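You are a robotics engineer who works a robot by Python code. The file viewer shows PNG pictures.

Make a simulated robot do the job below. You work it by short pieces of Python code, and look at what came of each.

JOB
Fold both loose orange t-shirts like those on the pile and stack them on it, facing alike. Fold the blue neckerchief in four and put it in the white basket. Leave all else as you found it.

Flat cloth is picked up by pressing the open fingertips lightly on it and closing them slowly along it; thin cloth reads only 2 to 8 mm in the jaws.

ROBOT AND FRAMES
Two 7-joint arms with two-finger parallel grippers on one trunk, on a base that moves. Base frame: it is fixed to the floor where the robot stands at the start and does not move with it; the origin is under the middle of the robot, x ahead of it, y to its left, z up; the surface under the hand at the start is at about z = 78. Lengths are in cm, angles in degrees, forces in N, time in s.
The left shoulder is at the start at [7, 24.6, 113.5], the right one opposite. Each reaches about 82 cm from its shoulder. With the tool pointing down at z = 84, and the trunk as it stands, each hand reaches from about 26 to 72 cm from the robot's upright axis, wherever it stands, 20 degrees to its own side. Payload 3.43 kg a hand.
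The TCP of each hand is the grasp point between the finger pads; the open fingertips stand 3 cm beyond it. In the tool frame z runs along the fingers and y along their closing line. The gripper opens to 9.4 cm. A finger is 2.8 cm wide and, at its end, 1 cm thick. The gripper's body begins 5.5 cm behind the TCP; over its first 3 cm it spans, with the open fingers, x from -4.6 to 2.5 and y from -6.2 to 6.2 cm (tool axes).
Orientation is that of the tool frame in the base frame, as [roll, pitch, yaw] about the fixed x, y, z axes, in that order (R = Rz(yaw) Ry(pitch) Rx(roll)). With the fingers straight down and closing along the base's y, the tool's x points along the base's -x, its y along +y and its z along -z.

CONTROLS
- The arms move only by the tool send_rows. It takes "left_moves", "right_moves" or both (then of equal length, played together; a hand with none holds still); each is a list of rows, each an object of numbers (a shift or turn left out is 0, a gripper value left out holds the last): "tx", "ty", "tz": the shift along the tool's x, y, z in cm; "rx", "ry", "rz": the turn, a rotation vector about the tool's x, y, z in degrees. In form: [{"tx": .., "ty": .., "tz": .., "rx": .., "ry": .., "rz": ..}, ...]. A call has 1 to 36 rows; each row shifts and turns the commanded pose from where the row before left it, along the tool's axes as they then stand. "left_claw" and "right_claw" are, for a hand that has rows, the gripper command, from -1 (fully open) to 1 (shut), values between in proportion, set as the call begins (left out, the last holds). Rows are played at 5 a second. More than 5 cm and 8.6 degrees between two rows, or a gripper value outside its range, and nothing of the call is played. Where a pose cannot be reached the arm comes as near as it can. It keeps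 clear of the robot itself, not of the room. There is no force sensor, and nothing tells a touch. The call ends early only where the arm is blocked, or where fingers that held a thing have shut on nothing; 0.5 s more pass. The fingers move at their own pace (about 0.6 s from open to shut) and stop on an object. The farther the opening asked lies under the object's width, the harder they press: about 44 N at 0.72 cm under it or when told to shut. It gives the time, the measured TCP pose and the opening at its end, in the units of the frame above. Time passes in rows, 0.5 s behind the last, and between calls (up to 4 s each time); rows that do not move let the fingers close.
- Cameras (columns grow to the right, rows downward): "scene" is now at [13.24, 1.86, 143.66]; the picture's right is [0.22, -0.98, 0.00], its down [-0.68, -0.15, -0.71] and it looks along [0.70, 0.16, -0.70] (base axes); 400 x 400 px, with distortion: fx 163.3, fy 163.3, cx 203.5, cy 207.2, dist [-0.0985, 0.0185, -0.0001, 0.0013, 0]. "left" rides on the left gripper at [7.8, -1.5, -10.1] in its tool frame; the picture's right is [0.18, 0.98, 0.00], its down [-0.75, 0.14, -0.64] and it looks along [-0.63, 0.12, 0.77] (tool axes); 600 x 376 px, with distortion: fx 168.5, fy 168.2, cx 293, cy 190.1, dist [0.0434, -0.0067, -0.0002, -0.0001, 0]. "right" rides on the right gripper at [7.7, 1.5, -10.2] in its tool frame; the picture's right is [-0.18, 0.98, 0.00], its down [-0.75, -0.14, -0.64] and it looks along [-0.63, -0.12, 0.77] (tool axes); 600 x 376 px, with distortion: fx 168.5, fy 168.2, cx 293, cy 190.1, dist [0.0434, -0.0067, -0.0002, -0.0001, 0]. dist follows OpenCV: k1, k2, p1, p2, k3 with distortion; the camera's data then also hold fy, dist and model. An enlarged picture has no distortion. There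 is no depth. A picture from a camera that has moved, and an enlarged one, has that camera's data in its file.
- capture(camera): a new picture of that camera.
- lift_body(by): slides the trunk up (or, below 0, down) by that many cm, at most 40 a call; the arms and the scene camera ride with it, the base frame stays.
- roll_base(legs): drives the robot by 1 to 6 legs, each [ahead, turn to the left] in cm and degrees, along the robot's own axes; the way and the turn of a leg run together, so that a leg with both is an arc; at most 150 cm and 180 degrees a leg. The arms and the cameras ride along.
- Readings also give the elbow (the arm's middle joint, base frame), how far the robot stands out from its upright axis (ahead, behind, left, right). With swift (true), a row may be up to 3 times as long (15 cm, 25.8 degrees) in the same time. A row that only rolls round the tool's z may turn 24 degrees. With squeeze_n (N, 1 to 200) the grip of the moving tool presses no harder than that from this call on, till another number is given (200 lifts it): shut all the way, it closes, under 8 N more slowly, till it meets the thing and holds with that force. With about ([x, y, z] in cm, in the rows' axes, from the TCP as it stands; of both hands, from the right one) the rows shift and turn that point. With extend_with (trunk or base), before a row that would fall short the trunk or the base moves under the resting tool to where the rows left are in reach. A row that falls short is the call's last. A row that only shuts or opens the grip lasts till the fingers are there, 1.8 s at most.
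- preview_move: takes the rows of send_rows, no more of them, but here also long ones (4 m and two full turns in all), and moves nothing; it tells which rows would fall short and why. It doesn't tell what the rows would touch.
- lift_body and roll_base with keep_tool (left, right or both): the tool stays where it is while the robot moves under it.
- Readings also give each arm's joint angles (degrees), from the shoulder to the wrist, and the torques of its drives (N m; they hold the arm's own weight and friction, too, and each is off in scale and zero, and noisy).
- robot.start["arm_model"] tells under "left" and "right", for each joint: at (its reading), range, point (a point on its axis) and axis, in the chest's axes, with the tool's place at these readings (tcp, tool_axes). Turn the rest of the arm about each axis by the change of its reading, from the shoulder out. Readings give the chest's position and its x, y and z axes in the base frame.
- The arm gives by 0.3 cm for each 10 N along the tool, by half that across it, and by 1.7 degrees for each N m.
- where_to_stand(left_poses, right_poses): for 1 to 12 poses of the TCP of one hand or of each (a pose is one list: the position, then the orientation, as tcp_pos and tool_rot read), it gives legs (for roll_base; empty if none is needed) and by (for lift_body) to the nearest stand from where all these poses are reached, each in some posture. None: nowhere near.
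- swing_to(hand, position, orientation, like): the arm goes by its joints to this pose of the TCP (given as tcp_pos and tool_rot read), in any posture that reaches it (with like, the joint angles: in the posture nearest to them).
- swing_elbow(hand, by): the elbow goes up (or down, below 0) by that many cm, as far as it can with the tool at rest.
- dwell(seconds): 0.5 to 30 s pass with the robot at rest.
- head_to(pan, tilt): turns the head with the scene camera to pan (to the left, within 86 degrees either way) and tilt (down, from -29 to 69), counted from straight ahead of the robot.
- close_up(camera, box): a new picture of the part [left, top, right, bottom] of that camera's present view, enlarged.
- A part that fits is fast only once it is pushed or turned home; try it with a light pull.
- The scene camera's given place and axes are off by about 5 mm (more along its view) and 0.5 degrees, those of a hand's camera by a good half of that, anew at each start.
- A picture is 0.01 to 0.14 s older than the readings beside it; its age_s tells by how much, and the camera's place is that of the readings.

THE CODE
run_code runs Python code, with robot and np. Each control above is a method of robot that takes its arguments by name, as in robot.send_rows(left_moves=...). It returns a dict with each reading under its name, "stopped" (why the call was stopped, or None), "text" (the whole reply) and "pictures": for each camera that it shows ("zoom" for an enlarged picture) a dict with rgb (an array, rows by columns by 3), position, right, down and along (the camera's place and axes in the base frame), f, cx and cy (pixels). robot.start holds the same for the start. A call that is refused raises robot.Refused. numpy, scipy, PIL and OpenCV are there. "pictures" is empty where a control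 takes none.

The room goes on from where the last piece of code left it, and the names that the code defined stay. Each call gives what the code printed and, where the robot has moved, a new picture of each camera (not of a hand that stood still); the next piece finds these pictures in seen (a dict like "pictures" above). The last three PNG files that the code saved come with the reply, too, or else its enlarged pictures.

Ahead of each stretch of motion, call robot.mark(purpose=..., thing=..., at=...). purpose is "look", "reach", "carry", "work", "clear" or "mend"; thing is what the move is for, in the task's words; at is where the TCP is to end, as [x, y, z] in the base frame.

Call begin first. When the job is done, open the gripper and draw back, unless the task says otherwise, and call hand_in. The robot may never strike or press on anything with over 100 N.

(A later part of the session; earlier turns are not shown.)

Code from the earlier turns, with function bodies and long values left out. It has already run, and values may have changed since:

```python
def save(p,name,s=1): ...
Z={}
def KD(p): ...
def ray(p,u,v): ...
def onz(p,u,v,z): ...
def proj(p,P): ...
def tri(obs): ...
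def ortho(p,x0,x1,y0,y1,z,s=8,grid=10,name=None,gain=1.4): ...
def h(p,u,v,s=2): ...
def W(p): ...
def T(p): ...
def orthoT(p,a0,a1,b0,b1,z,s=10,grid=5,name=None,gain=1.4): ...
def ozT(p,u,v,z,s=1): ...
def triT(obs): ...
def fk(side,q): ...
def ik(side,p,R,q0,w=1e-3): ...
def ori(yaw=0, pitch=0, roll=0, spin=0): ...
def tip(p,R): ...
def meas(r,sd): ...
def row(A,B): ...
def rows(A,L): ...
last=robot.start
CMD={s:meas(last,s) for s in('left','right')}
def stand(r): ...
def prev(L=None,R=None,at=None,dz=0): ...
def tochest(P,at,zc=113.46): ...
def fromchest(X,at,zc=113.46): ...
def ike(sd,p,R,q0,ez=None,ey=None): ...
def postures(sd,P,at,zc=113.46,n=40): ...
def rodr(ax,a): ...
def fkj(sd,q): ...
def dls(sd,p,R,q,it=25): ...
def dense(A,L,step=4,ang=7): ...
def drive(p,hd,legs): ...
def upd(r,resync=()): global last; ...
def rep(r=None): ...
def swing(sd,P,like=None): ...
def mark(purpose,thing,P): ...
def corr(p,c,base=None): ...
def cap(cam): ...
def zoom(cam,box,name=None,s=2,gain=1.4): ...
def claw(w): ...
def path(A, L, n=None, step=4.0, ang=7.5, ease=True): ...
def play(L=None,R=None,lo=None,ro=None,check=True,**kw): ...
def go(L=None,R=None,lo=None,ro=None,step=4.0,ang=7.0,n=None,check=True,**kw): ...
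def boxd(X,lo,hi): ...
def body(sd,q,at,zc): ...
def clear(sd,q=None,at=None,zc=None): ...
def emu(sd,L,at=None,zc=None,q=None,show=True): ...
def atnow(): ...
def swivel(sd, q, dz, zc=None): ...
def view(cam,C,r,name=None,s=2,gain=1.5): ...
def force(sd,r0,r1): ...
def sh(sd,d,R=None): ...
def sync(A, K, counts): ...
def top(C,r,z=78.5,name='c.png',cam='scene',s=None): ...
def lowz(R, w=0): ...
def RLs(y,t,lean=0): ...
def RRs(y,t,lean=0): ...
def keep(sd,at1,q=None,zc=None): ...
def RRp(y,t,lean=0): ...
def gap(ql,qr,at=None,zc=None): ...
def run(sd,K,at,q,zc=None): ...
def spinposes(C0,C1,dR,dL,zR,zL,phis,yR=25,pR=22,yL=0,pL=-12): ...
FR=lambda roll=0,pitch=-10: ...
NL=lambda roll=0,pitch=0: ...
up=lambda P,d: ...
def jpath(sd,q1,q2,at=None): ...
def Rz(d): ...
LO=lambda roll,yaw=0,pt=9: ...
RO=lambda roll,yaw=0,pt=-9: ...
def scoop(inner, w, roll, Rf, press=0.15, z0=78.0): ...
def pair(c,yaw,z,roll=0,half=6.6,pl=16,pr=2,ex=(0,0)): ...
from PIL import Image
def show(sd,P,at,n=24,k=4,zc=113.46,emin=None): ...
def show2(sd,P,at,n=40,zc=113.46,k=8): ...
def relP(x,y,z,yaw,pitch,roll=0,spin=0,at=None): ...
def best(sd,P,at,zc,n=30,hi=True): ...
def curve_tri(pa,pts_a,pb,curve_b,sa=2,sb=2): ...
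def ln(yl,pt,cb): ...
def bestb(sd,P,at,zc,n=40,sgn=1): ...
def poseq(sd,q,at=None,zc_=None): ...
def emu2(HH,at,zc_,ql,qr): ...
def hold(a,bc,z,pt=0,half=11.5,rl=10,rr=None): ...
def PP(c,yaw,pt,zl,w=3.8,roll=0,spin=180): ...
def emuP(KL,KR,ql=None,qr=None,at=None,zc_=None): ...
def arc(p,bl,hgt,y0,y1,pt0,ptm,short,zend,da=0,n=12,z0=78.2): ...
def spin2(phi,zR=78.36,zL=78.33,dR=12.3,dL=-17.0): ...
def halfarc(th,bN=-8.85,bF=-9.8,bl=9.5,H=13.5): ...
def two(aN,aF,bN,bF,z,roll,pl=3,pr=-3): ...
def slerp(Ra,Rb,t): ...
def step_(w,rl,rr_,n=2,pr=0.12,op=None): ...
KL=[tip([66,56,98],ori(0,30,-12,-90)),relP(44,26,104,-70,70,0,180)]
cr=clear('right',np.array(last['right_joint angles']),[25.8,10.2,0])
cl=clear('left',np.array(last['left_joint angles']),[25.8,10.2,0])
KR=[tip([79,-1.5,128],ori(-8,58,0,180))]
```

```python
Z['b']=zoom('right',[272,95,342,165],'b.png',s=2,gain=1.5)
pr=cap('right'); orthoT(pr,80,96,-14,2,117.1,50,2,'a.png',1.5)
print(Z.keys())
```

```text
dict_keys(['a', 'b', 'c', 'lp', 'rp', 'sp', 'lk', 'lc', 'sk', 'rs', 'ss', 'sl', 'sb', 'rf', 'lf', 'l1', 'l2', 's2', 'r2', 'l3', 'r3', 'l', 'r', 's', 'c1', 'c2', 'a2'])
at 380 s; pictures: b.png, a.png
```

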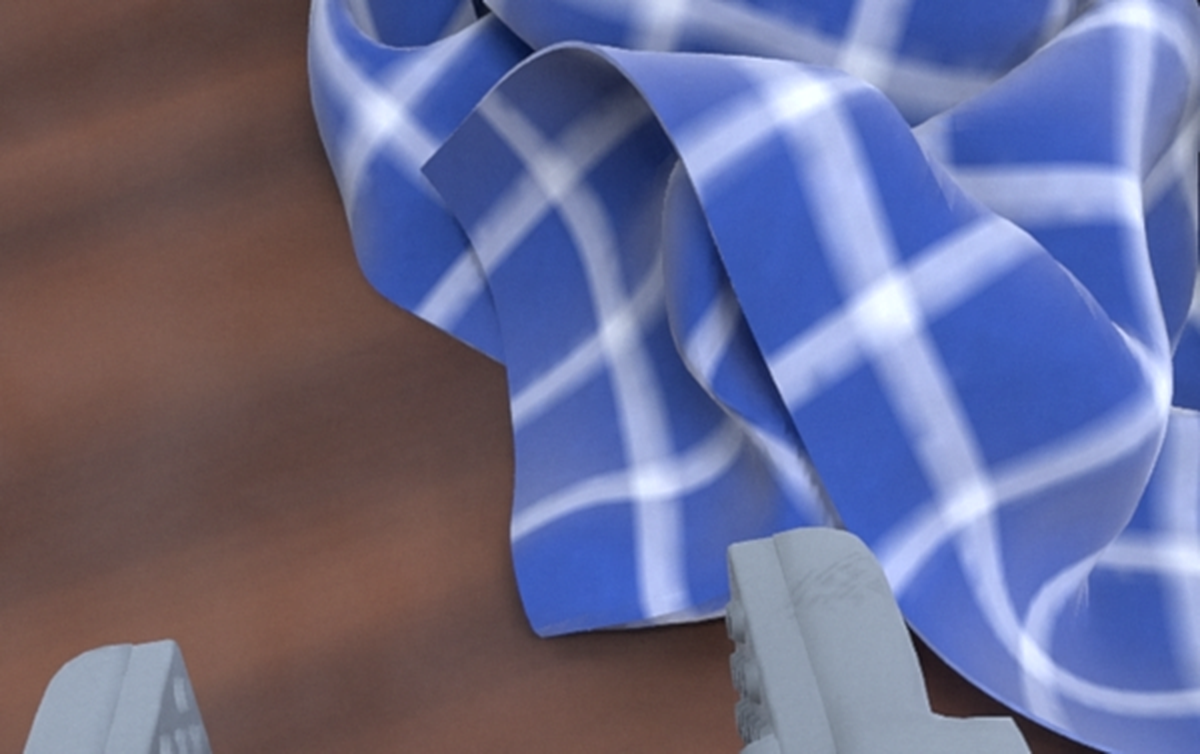

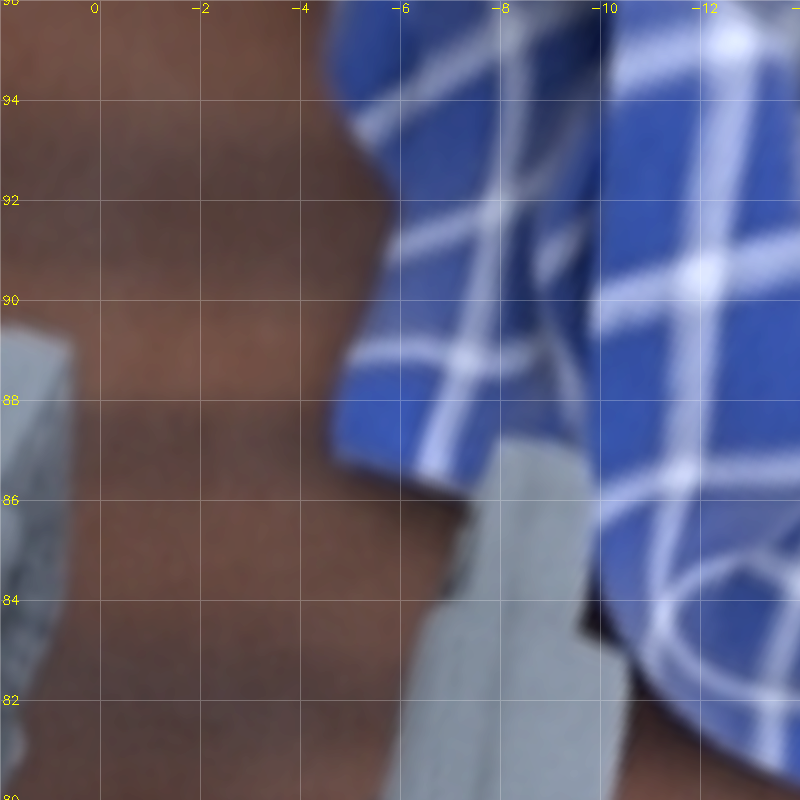

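```python
for k,n in (('sk','a.png'),('lk','c.png')):
    p=Z[k]; print(k,p['rgb'].shape,np.round(T(p['position']),1))
    im=np.clip(p['rgb'].astype(float)*1.5,0,255).astype(np.uint8)
    Image.fromarray(im).resize((im.shape[1]*2,im.shape[0]*2),Image.LANCZOS).save(n)
o=T(Z['b']['position']); d=T(np.array(Z['b']['position'])+ray(*h(Z['b'],422,170)))-o if not isinstance(ray(*h(Z['b'],422,170)),tuple) else T(np.array(Z['b']['position'])+ray(*h(Z['b'],422,170))[1])-o
for z in [118,120,122,124]:
    X=o+d*(z-o[2])/d[2]; print(np.round(X,1),[np.round(np.array(proj(Z[k],W(X)))*2) for k in ('sk','lk')])
```

```text
sk (400, 400, 3) [ 13.    2.9 143.7]
lk (377, 600, 3) [ 39.9  29.9 146.2]
[ 95.4  -6.  118. ] [array([[154., 329.]]), array([[855., 543.]])]
[ 93.4  -5.5 120. ] [array([[156., 306.]]), array([[813., 561.]])]
[ 91.3  -5.  122. ] [array([[159., 280.]]), array([[767., 581.]])]
[ 89.3  -4.5 124. ] [array([[162., 253.]]), array([[714., 604.]])]
at 380 s; pictures: a.png, c.png
```

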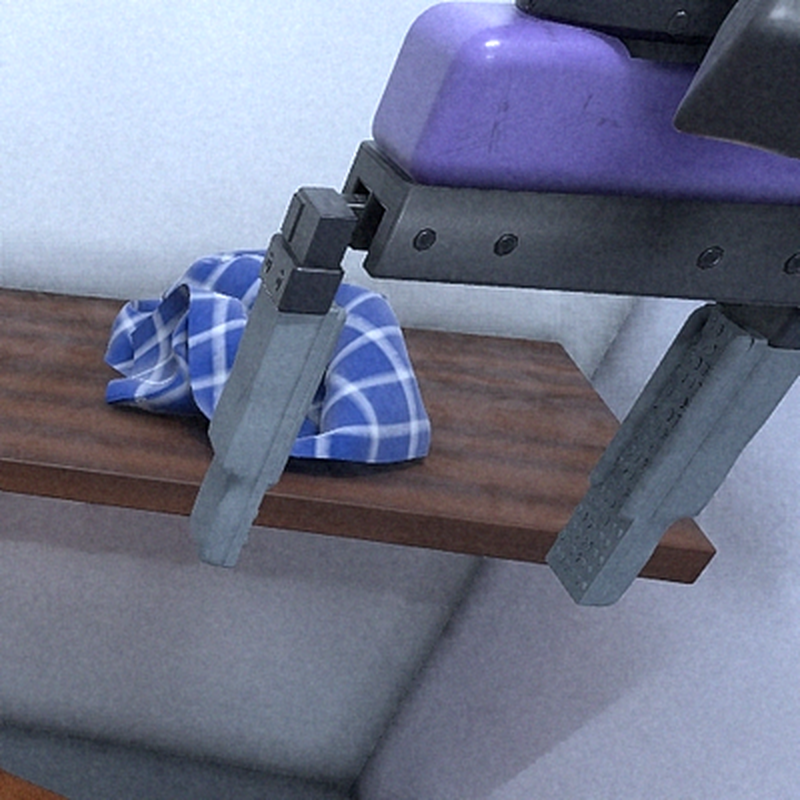

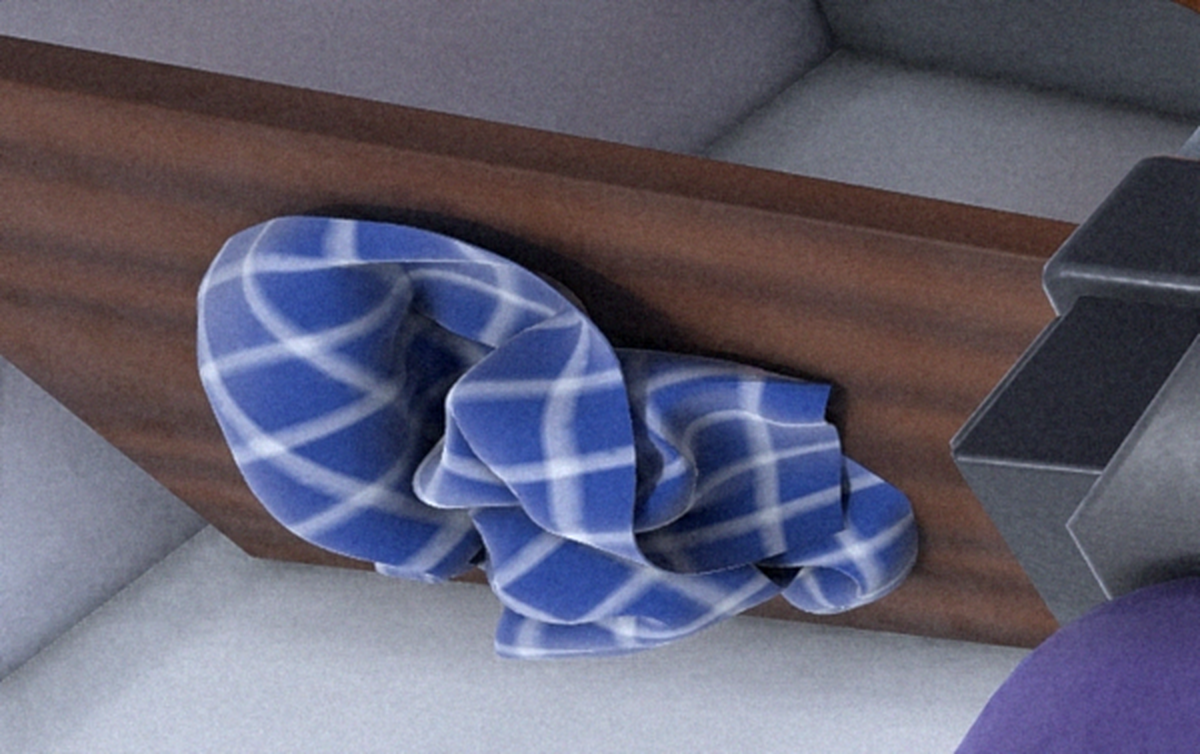

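```python
B=Z['b'];Lk=Z['lk'];Sk=Z['sk']
for nm,b_,l_ in [('fold pt',(540,635),(830,385)),('corner',(422,170),(842,535)),('cross1',(553,180),(772,518)),('cross2',(620,330),(765,460)),('edge stripe',(487,97),(778,555)),('edge stripe2',(478,262),(840,492)),('crossTop',(805,97),(565,468+70)),('cross',(890,305),(560,468))]:
    print(nm,triT([h(B,*b_),h(Lk,*l_)]))
print(triT([h(B,540,635),h(Sk,107,403)]))
im=np.clip(Sk['rgb'][110:220,40:150].astype(float)*1.5,0,255).astype(np.uint8); Image.fromarray(im).resize((880,880),Image.BICUBIC).save('a.png')
```

```text
fold pt (array([ 86.95,  -5.07, 116.4 ]), [0.34, 0.34])
corner (array([ 94.88,  -6.03, 118.22]), [0.27, 0.27])
cross1 (array([ 93.38,  -7.76, 118.64]), [0.26, 0.26])
cross2 (array([ 91.15,  -8.03, 117.46]), [0.28, 0.28])
edge stripe (array([ 94.25,  -7.08, 119.74]), [0.3, 0.3])
edge stripe2 (array([ 93.81,  -6.56, 116.97]), [0.33, 0.33])
crossTop (array([ 89.51, -10.11, 122.44]), [0.36, 0.36])
cross (array([ 87.06, -10.31, 121.09]), [0.27, 0.27])
(array([ 87.34,  -4.27, 116.18]), [0.62, 0.62])
at 380 s; pictures: a.png
```

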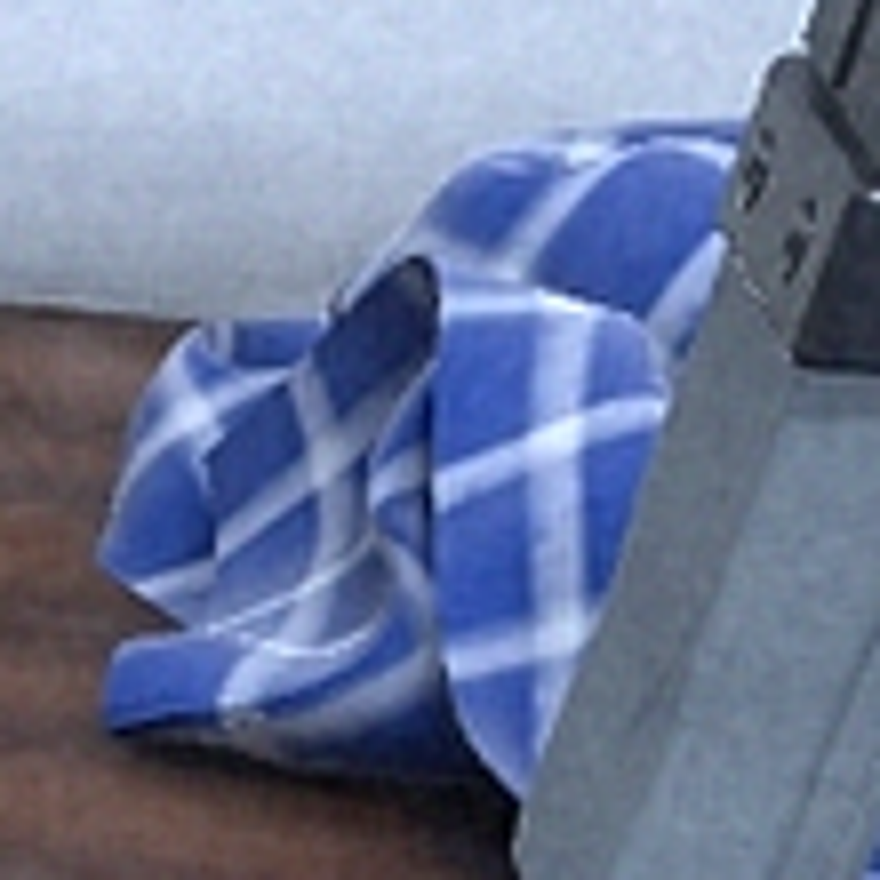

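```python
Z['b2']=zoom('right',[295,42,375,105],'b.png',s=2,gain=1.5)
Z['b3']=zoom('right',[200,0,520,200],None,s=2,gain=1.5)
print(triT([h(Z['b3'],524,180),h(Lk,495,657)]))
for nm,b_,l_ in [('shelf back right',(752,111),(250,556))]: print(nm,triT([h(Z['b3'],*b_),h(Lk,*l_)]))
print(ozT(Z['b3'],1169,510,116.8,2),ozT(Z['b3'],752,111,116.8,2),ozT(Z['b3'],620,718,116.8,2))
```

```text
(array([ 97.8 , -15.27, 123.39]), [0.33, 0.33])
shelf back right (array([109.01, -36.33, 115.56]), [0.33, 0.33])
[ 77.51 -34.18 116.8 ] [107.44 -34.37 116.8 ] [ 77.49 -10.52 116.8 ]
at 380 s; pictures: b.png
```

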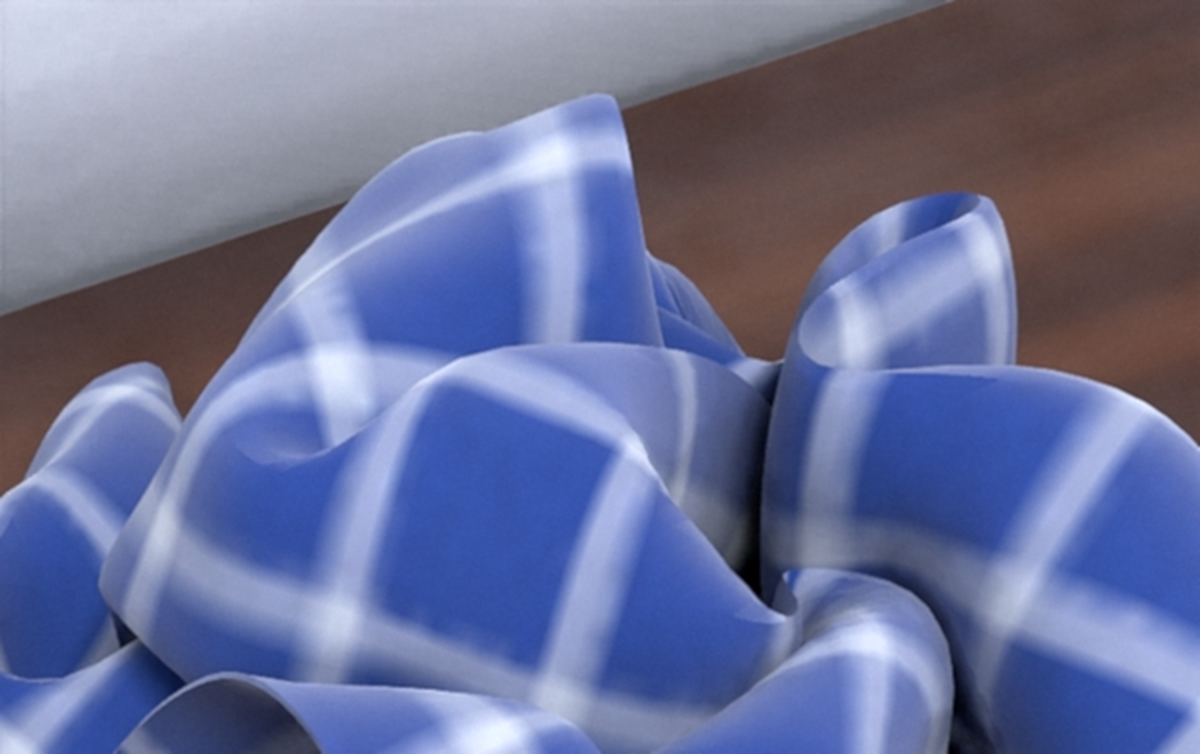

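```python
def onray(p,uv,z,s=2): return ozT(p,uv[0],uv[1],z,s)
for nm,b_,l_ in [('edge a',(683,175),(634,535)),('edge b',(778,388),(633,455)),('edge c',(885,585),(622,378)),('cross',(890,305),(560,468)),('cross low',(965,502),(565,388)),('inner fold',(700,360),(680,470))]:
    X,e=triT([h(B,*b_),h(Lk,*l_)]); print(nm,np.round(onray(B,b_,X[2]+1.2),1),e)
Rg=ori(0,45,0,180); G=np.array([87.6,-9.4,120.7])
KR=[tip(G-6*Rg[:,2],Rg),tip(G,Rg)]
emuP([CMD['left']]*2,KR);
```

```text
edge a [ 88.5  -7.6 123.3] [0.31, 0.31]
edge b [ 86.4  -8.1 121.5] [0.27, 0.27]
edge c [ 83.9  -8.7 120. ] [0.16, 0.16]
cross [ 86.4  -9.6 122.3] [0.27, 0.27]
cross low [ 84.4 -10.  120.4] [0.26, 0.26]
inner fold [ 87.5  -7.5 121.1] [0.22, 0.22]
[ 57.  36. 117.] [  73.   96.  101.  114.  144.   70. -104.] | [ 83.  -9. 125.] [140.  23.  42.  87.  75.  58.  48.] gap 37.3 shelf 16.0 11.0 wall 6.1 [0.0, 0.0]
[ 57.  36. 117.] [  73.   96.  101.  114.  144.   70. -104.] | [ 88.  -9. 121.] [130.  20.  42.  76.  75.  53.  47.] gap 37.3 shelf 16.0 6.7 wall 7.6 [0.0, 0.0]
at 380 s; pictures: none, as the robot has not moved
```

```python
import inspect
rep()
```

```text
l tip [ 56.65  36.27 116.55] d [-0.1   0.03  0.05] ang 0.0 op 4.96 q [  73.   97.  101.  114.  144.   71. -105.] elb [ 20.  64. 127.] tq [8.96, 2.66, 6.97, 1.16]
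r tip [ 78.93  -1.6  128.12] d [-0.06 -0.09  0.12] ang 0.2 op 4.05 q [147.  11.  42.  96.  61.  67.  76.] elb [ 37. -18. 149.] tq [14.99, 2.88, 3.33, -7.39]
t 379.8 stand (array([13.03, 10.35]), np.float64(0.10000000000000053)) zc 125.87 out [67.0, 27.0, 60.0, 35.0] stopped None
at 380 s; pictures: none, as the robot has not moved
```

```python
pS=cap('scene'); save(np.clip(pS['rgb']*1.3,0,255).astype(np.uint8),'sc.png',2)
zS=view('scene',[90,-12,120],14,'zs.png',2)
zR=view('right',[88,-10,120],12,'zr.png',2)
Rg=ori(0,45,0,180); G=np.array([87.6,-9.2,120.8])
for p,n in((zS,'s'),(zR,'r')): print(n,p['rgb'].shape,proj(p,[W(G)])*2)
```

```text
s (400, 400, 3) [[275.66 381.62]]
r (377, 600, 3) [[516.03 305.17]]
at 380 s; pictures: sc.png, zs.png, zr.png
```

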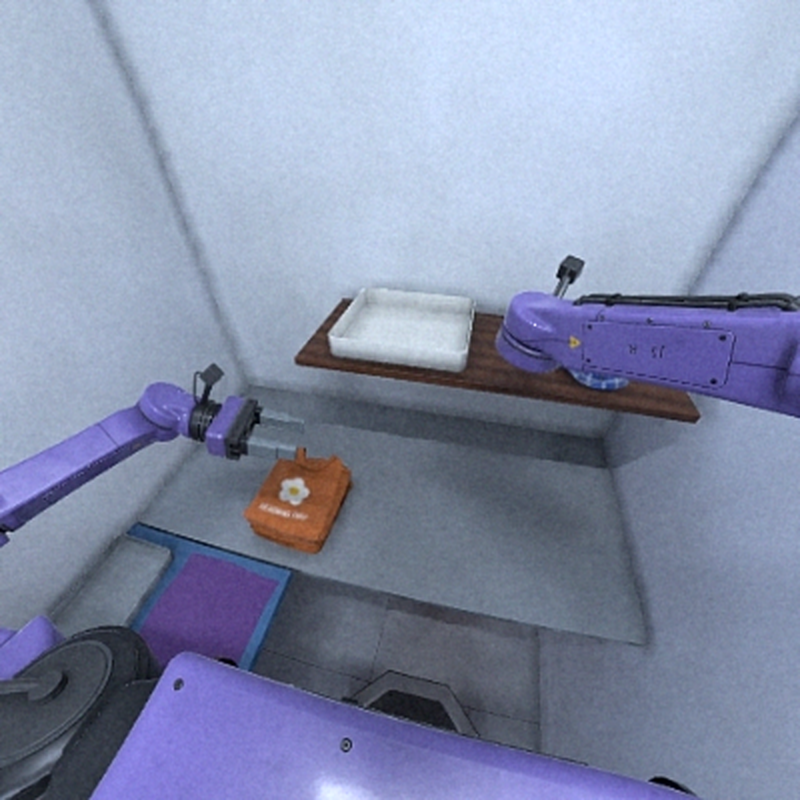

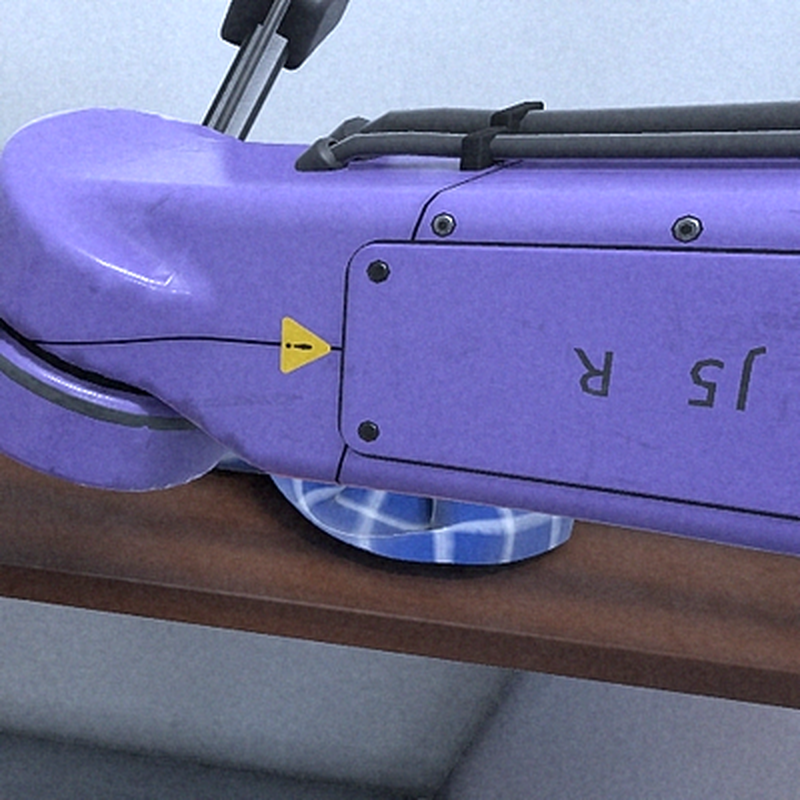

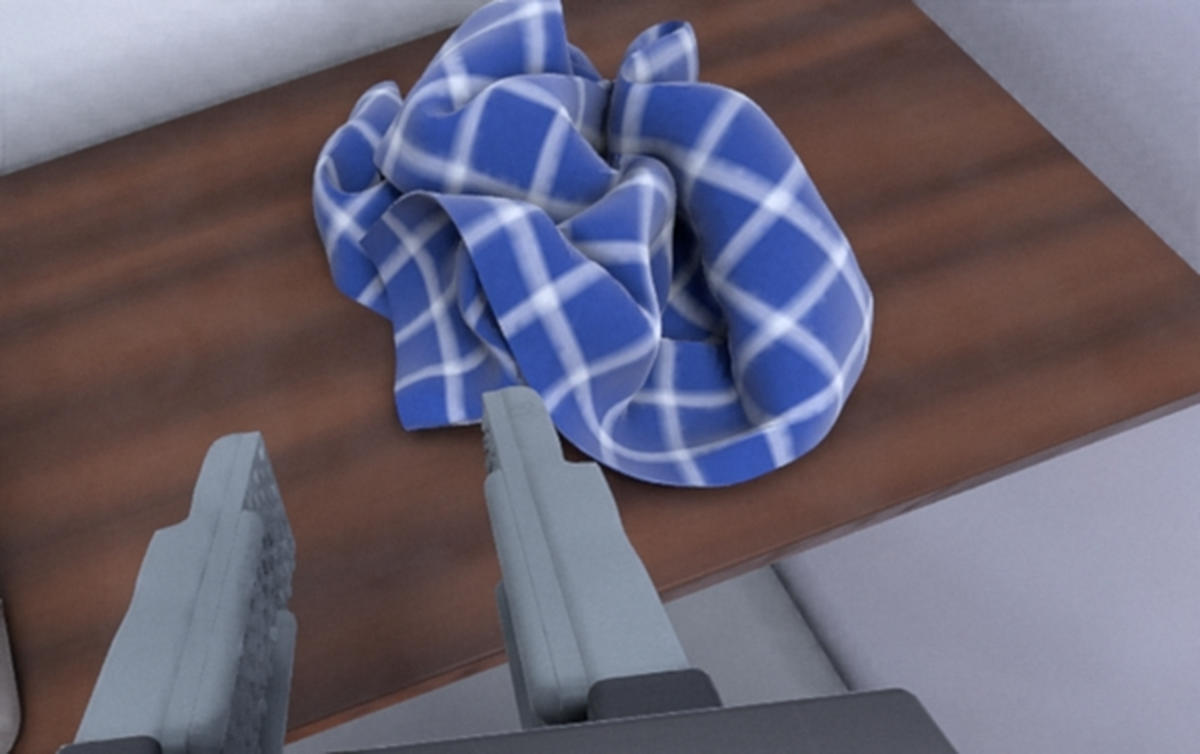

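```python
zR2=view('right',[89,-7,119.5],5,'zr2.png',2,1.7)
for X in ([88.5,-7.6,123.3],[86.4,-8.1,121.5],[83.9,-8.7,120],[94,-5.7,119.4]): print(X,np.round(proj(zR2,[W(X)])*2),np.round(proj(zR,[W(X)])*2))
for uv in ((404,428),(396,395),(480,420),(398,325)):
    print(uv,[np.round(ozT(zR,uv[0],uv[1],z,2),1) for z in (117,118,119)])
print(list(Z.keys())[-12:])
```

```text
[88.5, -7.6, 123.3] [[634. 145.]] [[464. 244.]]
[86.4, -8.1, 121.5] [[730. 357.]] [[502. 328.]]
[83.9, -8.7, 120] [[841. 560.]] [[546. 409.]]
[94, -5.7, 119.4] [[375. 138.]] [[361. 241.]]
(404, 428) [array([ 87. ,  -4.7, 117. ]), array([ 86.4,  -4.5, 118. ]), array([ 85.7,  -4.3, 119. ])]
(396, 395) [array([ 88.5,  -4.9, 117. ]), array([ 87.8,  -4.7, 118. ]), array([ 87.1,  -4.5, 119. ])]
(480, 420) [array([ 86.2,  -7.4, 117. ]), array([ 85.6,  -7.1, 118. ]), array([ 85. ,  -6.9, 119. ])]
(398, 325) [array([ 91.6,  -6.2, 117. ]), array([ 90.8,  -5.9, 118. ]), array([ 90. ,  -5.7, 119. ])]
['s2', 'r2', 'l3', 'r3', 'l', 'r', 's', 'c1', 'c2', 'a2', 'b2', 'b3']
at 380 s; pictures: zr2.png
```

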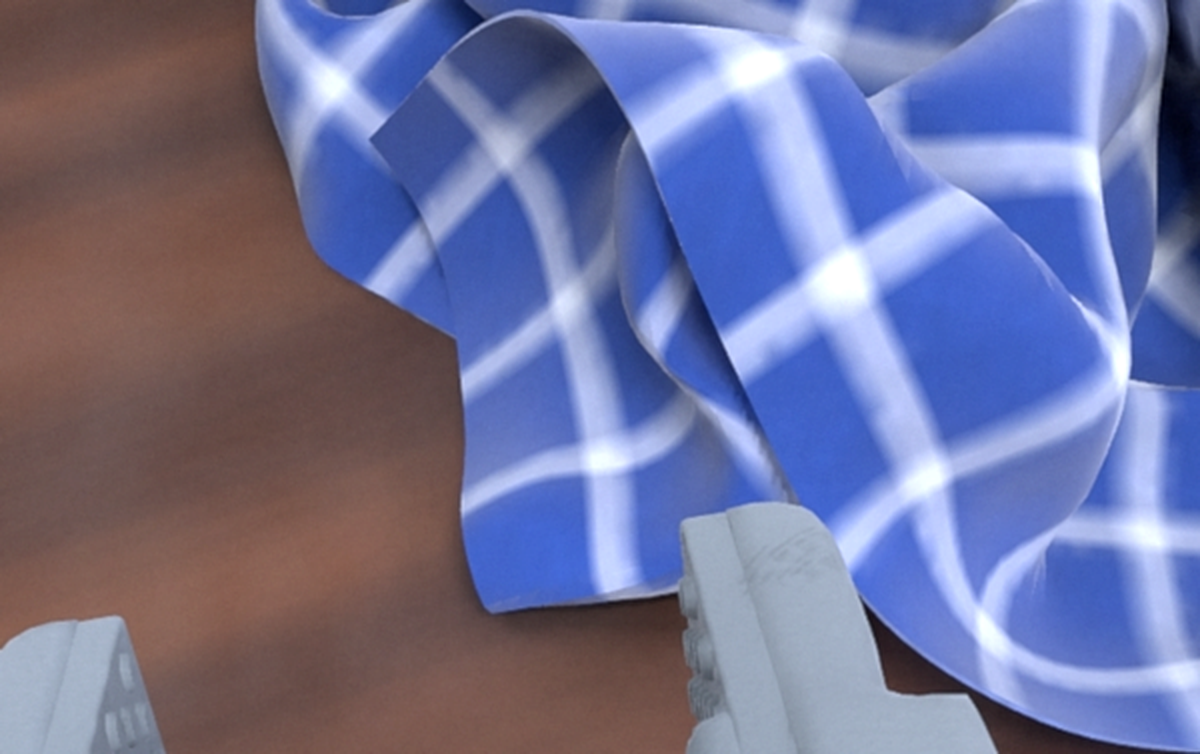

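```python
Rg=ori(0,45,0,180); G=np.array([87.6,-9.1,120.9])
KR=[tip(G-5*Rg[:,2],Rg)]
mark('reach','blue neckerchief',tip(G,Rg))
go(None,KR,n=6)
rep()
Z['k1']=view('right',[87.5,-9,121],6,'zr.png',2,1.6)
for X in ([88.5,-7.6,123.3],[86.4,-8.1,121.5],[83.9,-8.7,120],[94,-5.7,119.4],G,G+[0,2,0],G-[0,2,0]): print(X,np.round(proj(Z['k1'],[W(X)])*2))
```

```text
l tip [ 56.69  36.25 116.55] d [-0.06  0.02  0.05] ang 0.0 op 4.96 q [  73.   97.  101.  114.  144.   71. -105.] elb [ 20.  64. 127.] tq [8.94, 3.04, 7.02, 1.52]
r tip [ 83.88  -8.49 124.31] d [-0.04 -0.09  0.1 ] ang 0.1 op 4.05 q [138.  22.  43.  84.  75.  58.  48.] elb [ 40. -24. 145.] tq [17.38, -0.38, 5.01, -6.82]
t 381.5 stand (array([13.03, 10.35]), np.float64(0.10000000000000053)) zc 125.87 out [72.0, 27.0, 60.0, 42.0] stopped None
[88.5, -7.6, 123.3] [[479. 264.]]
[86.4, -8.1, 121.5] [[545. 417.]]
[83.9, -8.7, 120] [[610. 562.]]
[94, -5.7, 119.4] [[366. 142.]]
[ 87.6  -9.1 120.9] [[587. 356.]]
[ 87.6  -7.1 120.9] [[481. 380.]]
[ 87.6 -11.1 120.9] [[692. 332.]]
at 381 s; pictures: scene, right, zr.png
```

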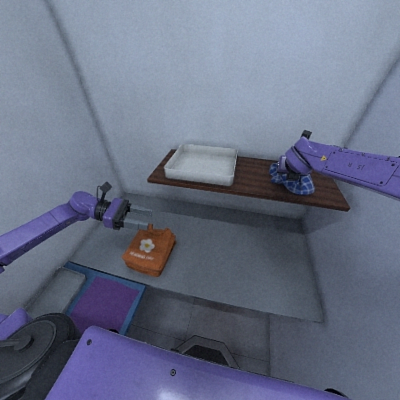

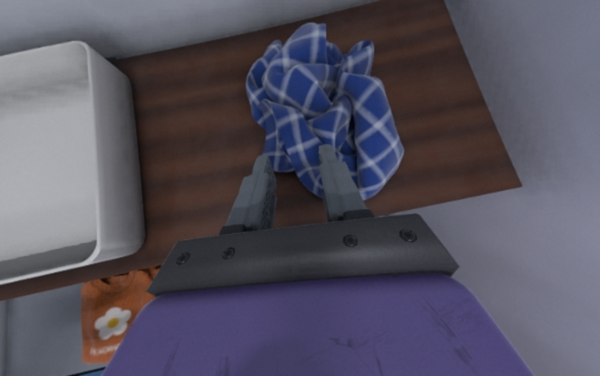

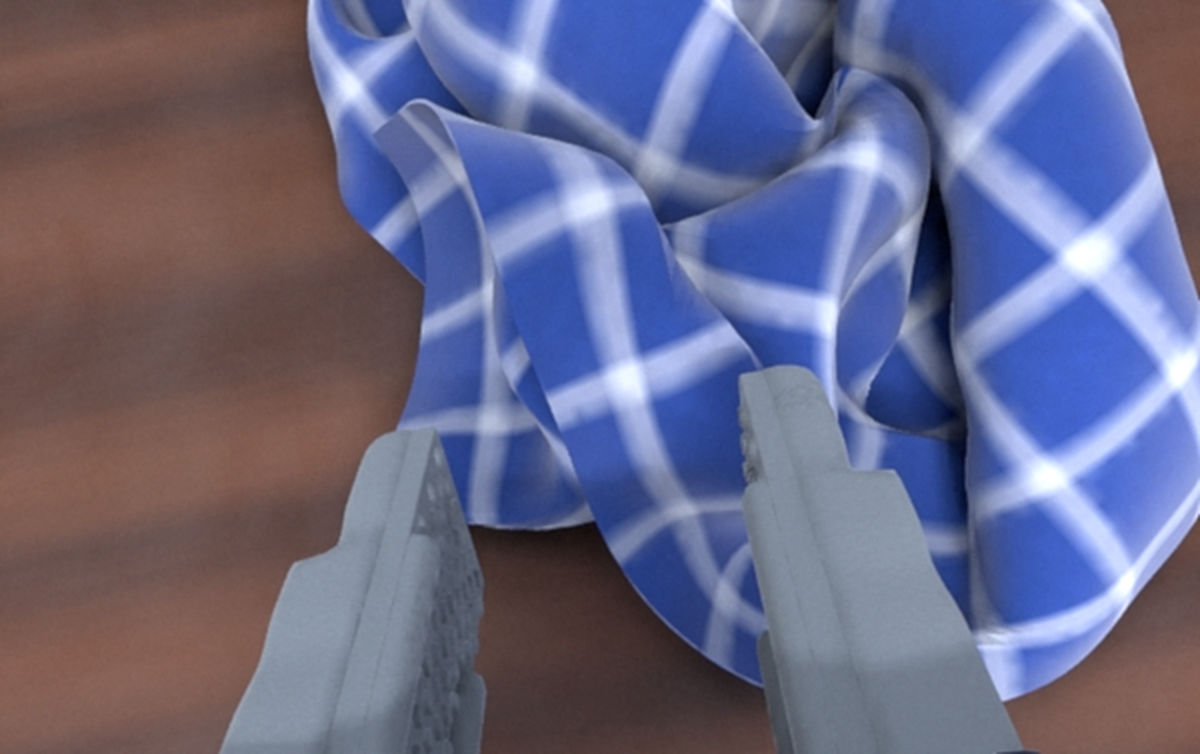

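```python
k=Z['k1']
for a_,b_ in (((587,200),(755,70)),((628,381),(848,283)),((690,515),(925,475)),((492,250),(642,140)),((554,415),(732,362)),((615,550),(838,552)),((374,133),(372,138)),((487,415),(603,455))):
    X,e=triT([h(k,*a_),h(zR2,*b_)]); print(np.round(X,1),np.round(e,2))
```

```text
[ 89.4  -9.6 122.9] [0.02 0.02]
[ 86.5  -9.6 122.1] [0.03 0.03]
[ 84.5 -10.3 120.2] [0.11 0.11]
[ 88.9  -7.9 123. ] [0.01 0.01]
[ 86.6  -8.2 121.1] [0.02 0.02]
[ 84.2  -8.8 119.7] [0.01 0.01]
[ 94.7  -5.8 118.8] [0.01 0.01]
[ 87.9  -6.9 118.4] [0.06 0.06]
at 381 s; pictures: none, as the robot has not moved
```

```python
G=np.array([87.7,-9.35,120.8])
go(None,[tip(G,Rg)],n=4)
r=go(None,[tip(G,Rg)],ro=0,n=1,squeeze_n=25)
rep()
Z['k2']=view('right',[87.5,-9,121],6,'zr.png',2,1.6)
```

```text
l tip [ 56.69  36.26 116.55] d [-0.06  0.03  0.05] ang 0.0 op 4.96 q [  73.   97.  101.  114.  144.   71. -105.] elb [ 20.  64. 127.] tq [8.89, 3.56, 7.44, 0.67]
r tip [ 87.65  -9.37 120.88] d [-0.05 -0.01  0.07] ang 0.1 op 0.27 q [130.  20.  43.  76.  75.  54.  47.] elb [ 43. -23. 142.] tq [18.26, 0.05, 4.99, -6.41]
t 384.9 stand (array([13.03, 10.35]), np.float64(0.10000000000000053)) zc 125.87 out [76.0, 27.0, 60.0, 40.0] stopped None
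at 385 s; pictures: scene, right, zr.png
```

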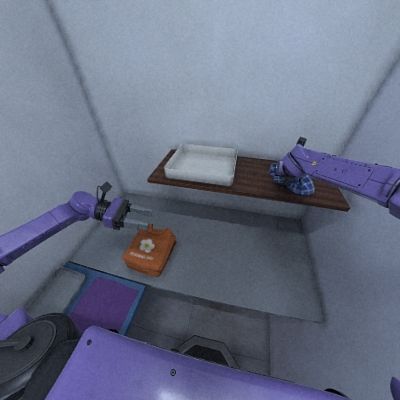

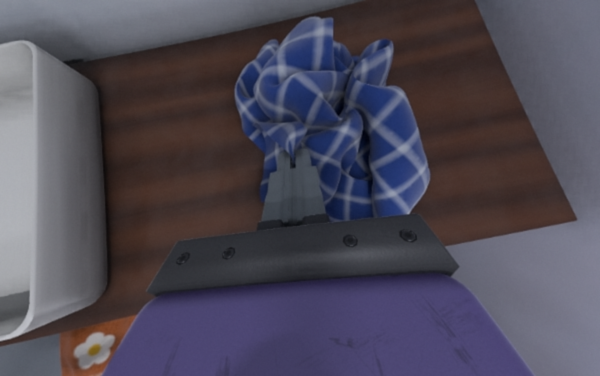

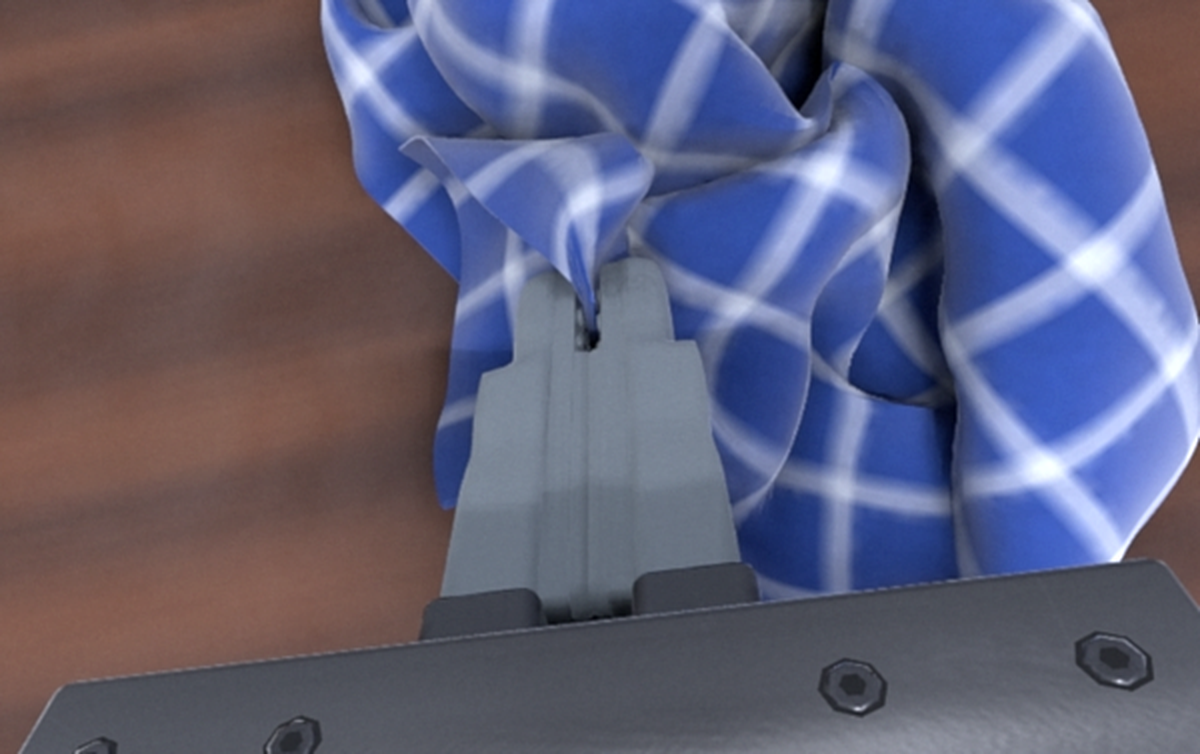

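```python
PL=CMD['left']
for cb in (60,75,90):
    KR=[tip([85,-9,128],ln(0,45,3)),tip([77,-6,138],ln(3,45,cb*.3)),tip([67,1,141],ln(7,38,cb*.65)),tip([58,10,138],ln(10,30,cb))]
    emuP([PL]*4,KR); print()
```

```text
[ 57.  36. 117.] [  73.   96.  101.  114.  144.   70. -104.] | [ 85.  -9. 128.] [138.  22.  44.  78.  79.  61.  36.] gap 37.3 shelf 16.0 13.9 wall 6.9 [0.0, 0.0]
[ 57.  36. 117.] [  73.   96.  101.  114.  144.   70. -104.] | [ 77.  -6. 138.] [153.  24.  48.  86.  85.  72.  16.] gap 37.3 shelf 16.0 25.2 wall 5.9 [0.0, 0.0]
[ 57.  36. 117.] [  73.   96.  101.  114.  144.   70. -104.] | [ 67.   1. 141.] [162.  21.  54.  91.  94.  85.  -6.] gap 37.3 shelf 16.0 33.0 wall 7.7 [0.0, 0.0]
[ 57.  36. 117.] [  73.   96.  101.  114.  144.   70. -104.] | [ 58.  10. 138.] [164.  13.  63.  94. 101.  93. -20.] gap 31.6 shelf 16.0 36.3 wall 11.9 [0.0, 0.0]

[ 57.  36. 117.] [  73.   96.  101.  114.  144.   70. -104.] | [ 85.  -9. 128.] [138.  22.  44.  78.  79.  61.  36.] gap 37.3 shelf 16.0 13.9 wall 6.9 [0.0, 0.0]
[ 57.  36. 117.] [  73.   96.  101.  114.  144.   70. -104.] | [ 77.  -6. 138.] [153.  24.  48.  86.  85.  72.  12.] gap 37.3 shelf 16.0 25.1 wall 5.9 [0.0, 0.0]
[ 57.  36. 117.] [  73.   96.  101.  114.  144.   70. -104.] | [ 67.   1. 141.] [162.  21.  54.  91.  94.  85. -16.] gap 37.3 shelf 16.0 33.0 wall 7.7 [0.0, 0.0]
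[ 57.  36. 117.] [  73.   96.  101.  114.  144.   70. -104.] | [ 58.  10. 138.] [164.  13.  63.  94. 101.  93. -35.] gap 30.4 shelf 16.0 36.3 wall 11.9 [0.0, 0.0]

[ 57.  36. 117.] [  73.   96.  101.  114.  144.   70. -104.] | [ 85.  -9. 128.] [138.  22.  44.  78.  79.  61.  36.] gap 37.3 shelf 16.0 13.9 wall 6.9 [0.0, 0.0]
[ 57.  36. 117.] [  73.   96.  101.  114.  144.   70. -104.] | [ 77.  -6. 138.] [153.  24.  47.  86.  86.  72.   7.] gap 37.3 shelf 16.0 25.0 wall 6.0 [0.0, 0.0]
[ 57.  36. 117.] [  73.   96.  101.  114.  144.   70. -104.] | [ 67.   1. 141.] [162.  21.  54.  91.  94.  85. -26.] gap 37.3 shelf 16.0 33.0 wall 7.8 [0.0, 0.0]
[ 57.  36. 117.] [  73.   96.  101.  114.  144.   70. -104.] | [ 58.  10. 138.] [164.  13.  63.  94. 100.  93. -50.] gap 29.6 shelf 16.0 36.2 wall 11.8 [0.0, 0.0]
at 385 s; pictures: none, as the robot has not moved
```

```python
cb=75
KR=[tip([85.5,-9,128],ln(0,45,3)),tip([78,-6.5,138],ln(3,45,cb*.3)),tip([67,1,141],ln(7,38,cb*.65)),tip([58,9,138],ln(10,30,cb))]
mark('carry','blue neckerchief',KR[-1])
play(None,sync(CMD['right'],KR,[4,5,6,6]))
rep()
Z['k3s']=zoom('scene',[130,60,370,340],'zs.png',2,1.5)
Z['k3l']=cap('left'); save(np.clip(Z['k3l']['rgb']*1.4,0,255).astype(np.uint8),'zl.png',2)
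```

```text
l tip [ 56.69  36.29 116.55] d [-0.06  0.05  0.05] ang 0.0 op 4.96 q [  73.   97.  101.  114.  144.   71. -105.] elb [ 20.  64. 127.] tq [8.76, 3.72, 7.39, 1.05]
r tip [ 57.92   9.02 138.08] d [-0.07  0.02  0.09] ang 0.2 op 0.23 q [156.  17.  72.  94.  88. 102. -35.] elb [ 32. -20. 151.] tq [9.24, 3.18, 3.69, -7.59]
t 389.6 stand (array([13.03, 10.35]), np.float64(0.10000000000000053)) zc 125.89 out [47.0, 27.0, 60.0, 37.0] stopped None
at 391 s; pictures: scene, right, zs.png, zl.png
```

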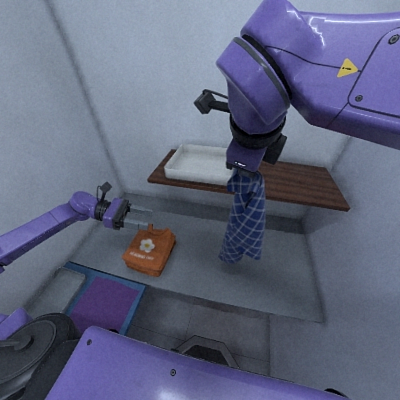

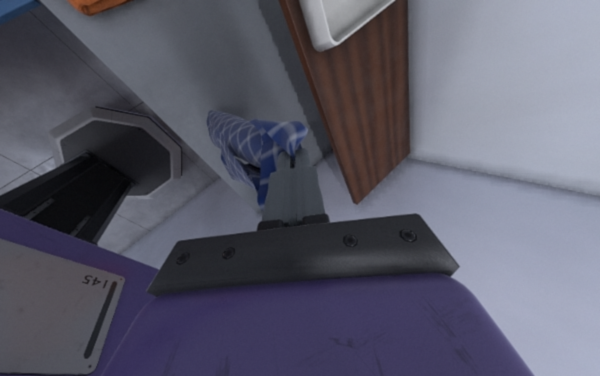

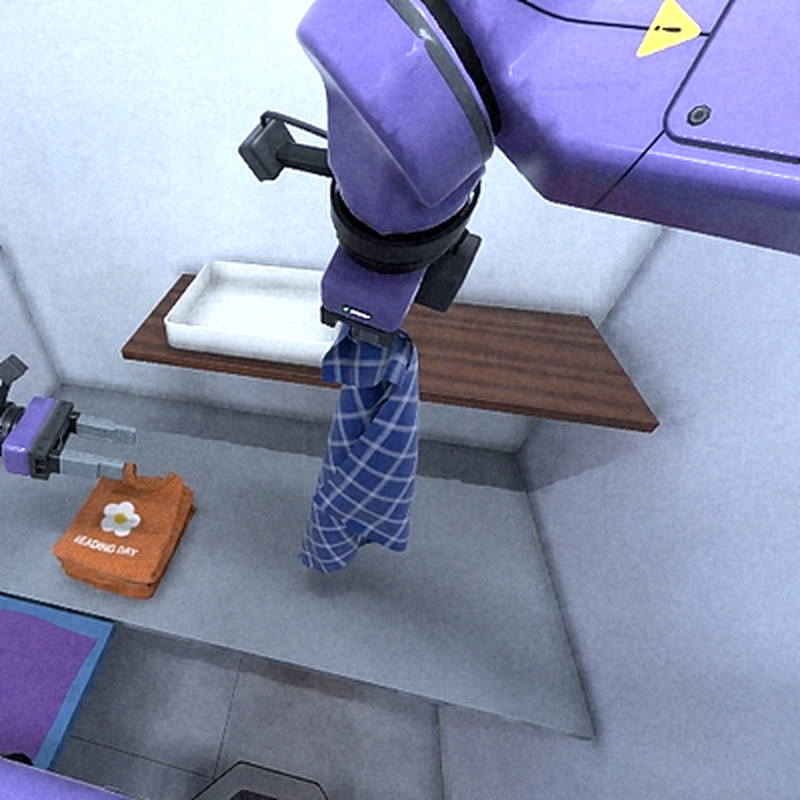

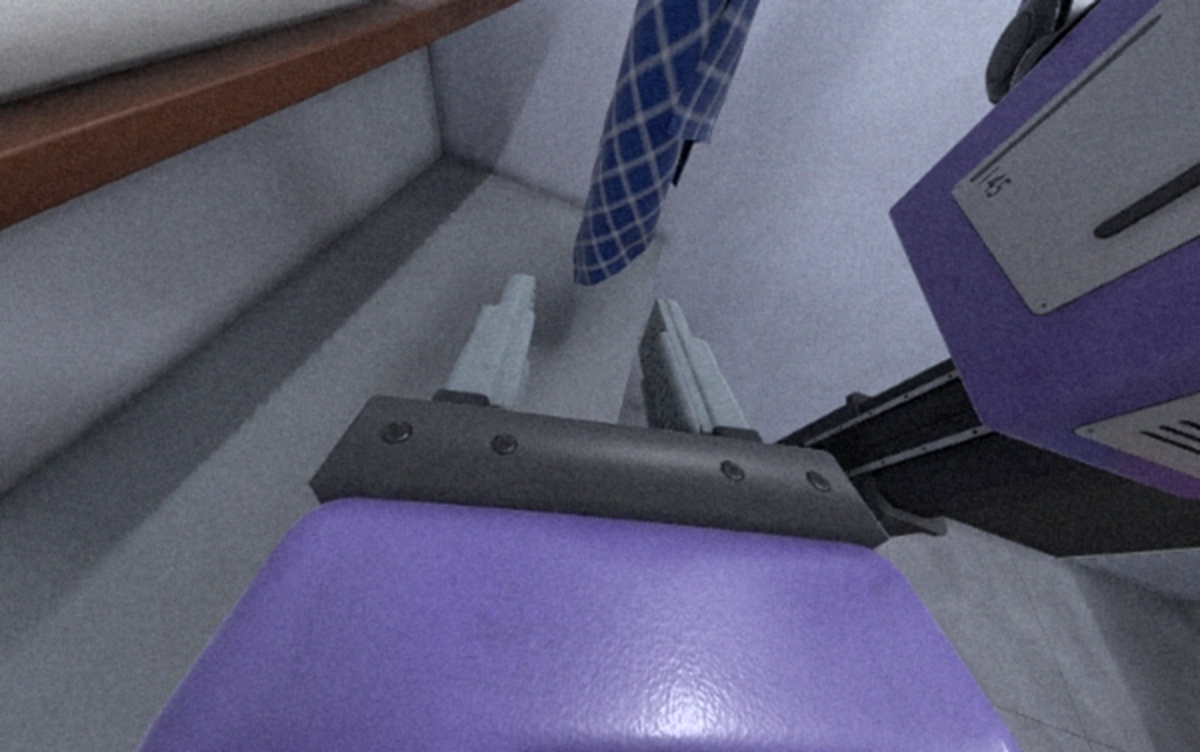

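```python
Z['k4s']=zoom('scene',[205,160,285,270],'zs.png',2,1.8)
Z['k4r']=zoom('right',[195,95,335,215],'zr.png',2,2.0)
Z['k4l']=zoom('left',[260,0,410,150],'zl.png',2,2.0)
```

```text
at 393 s; pictures: zs.png, zr.png, zl.png
```

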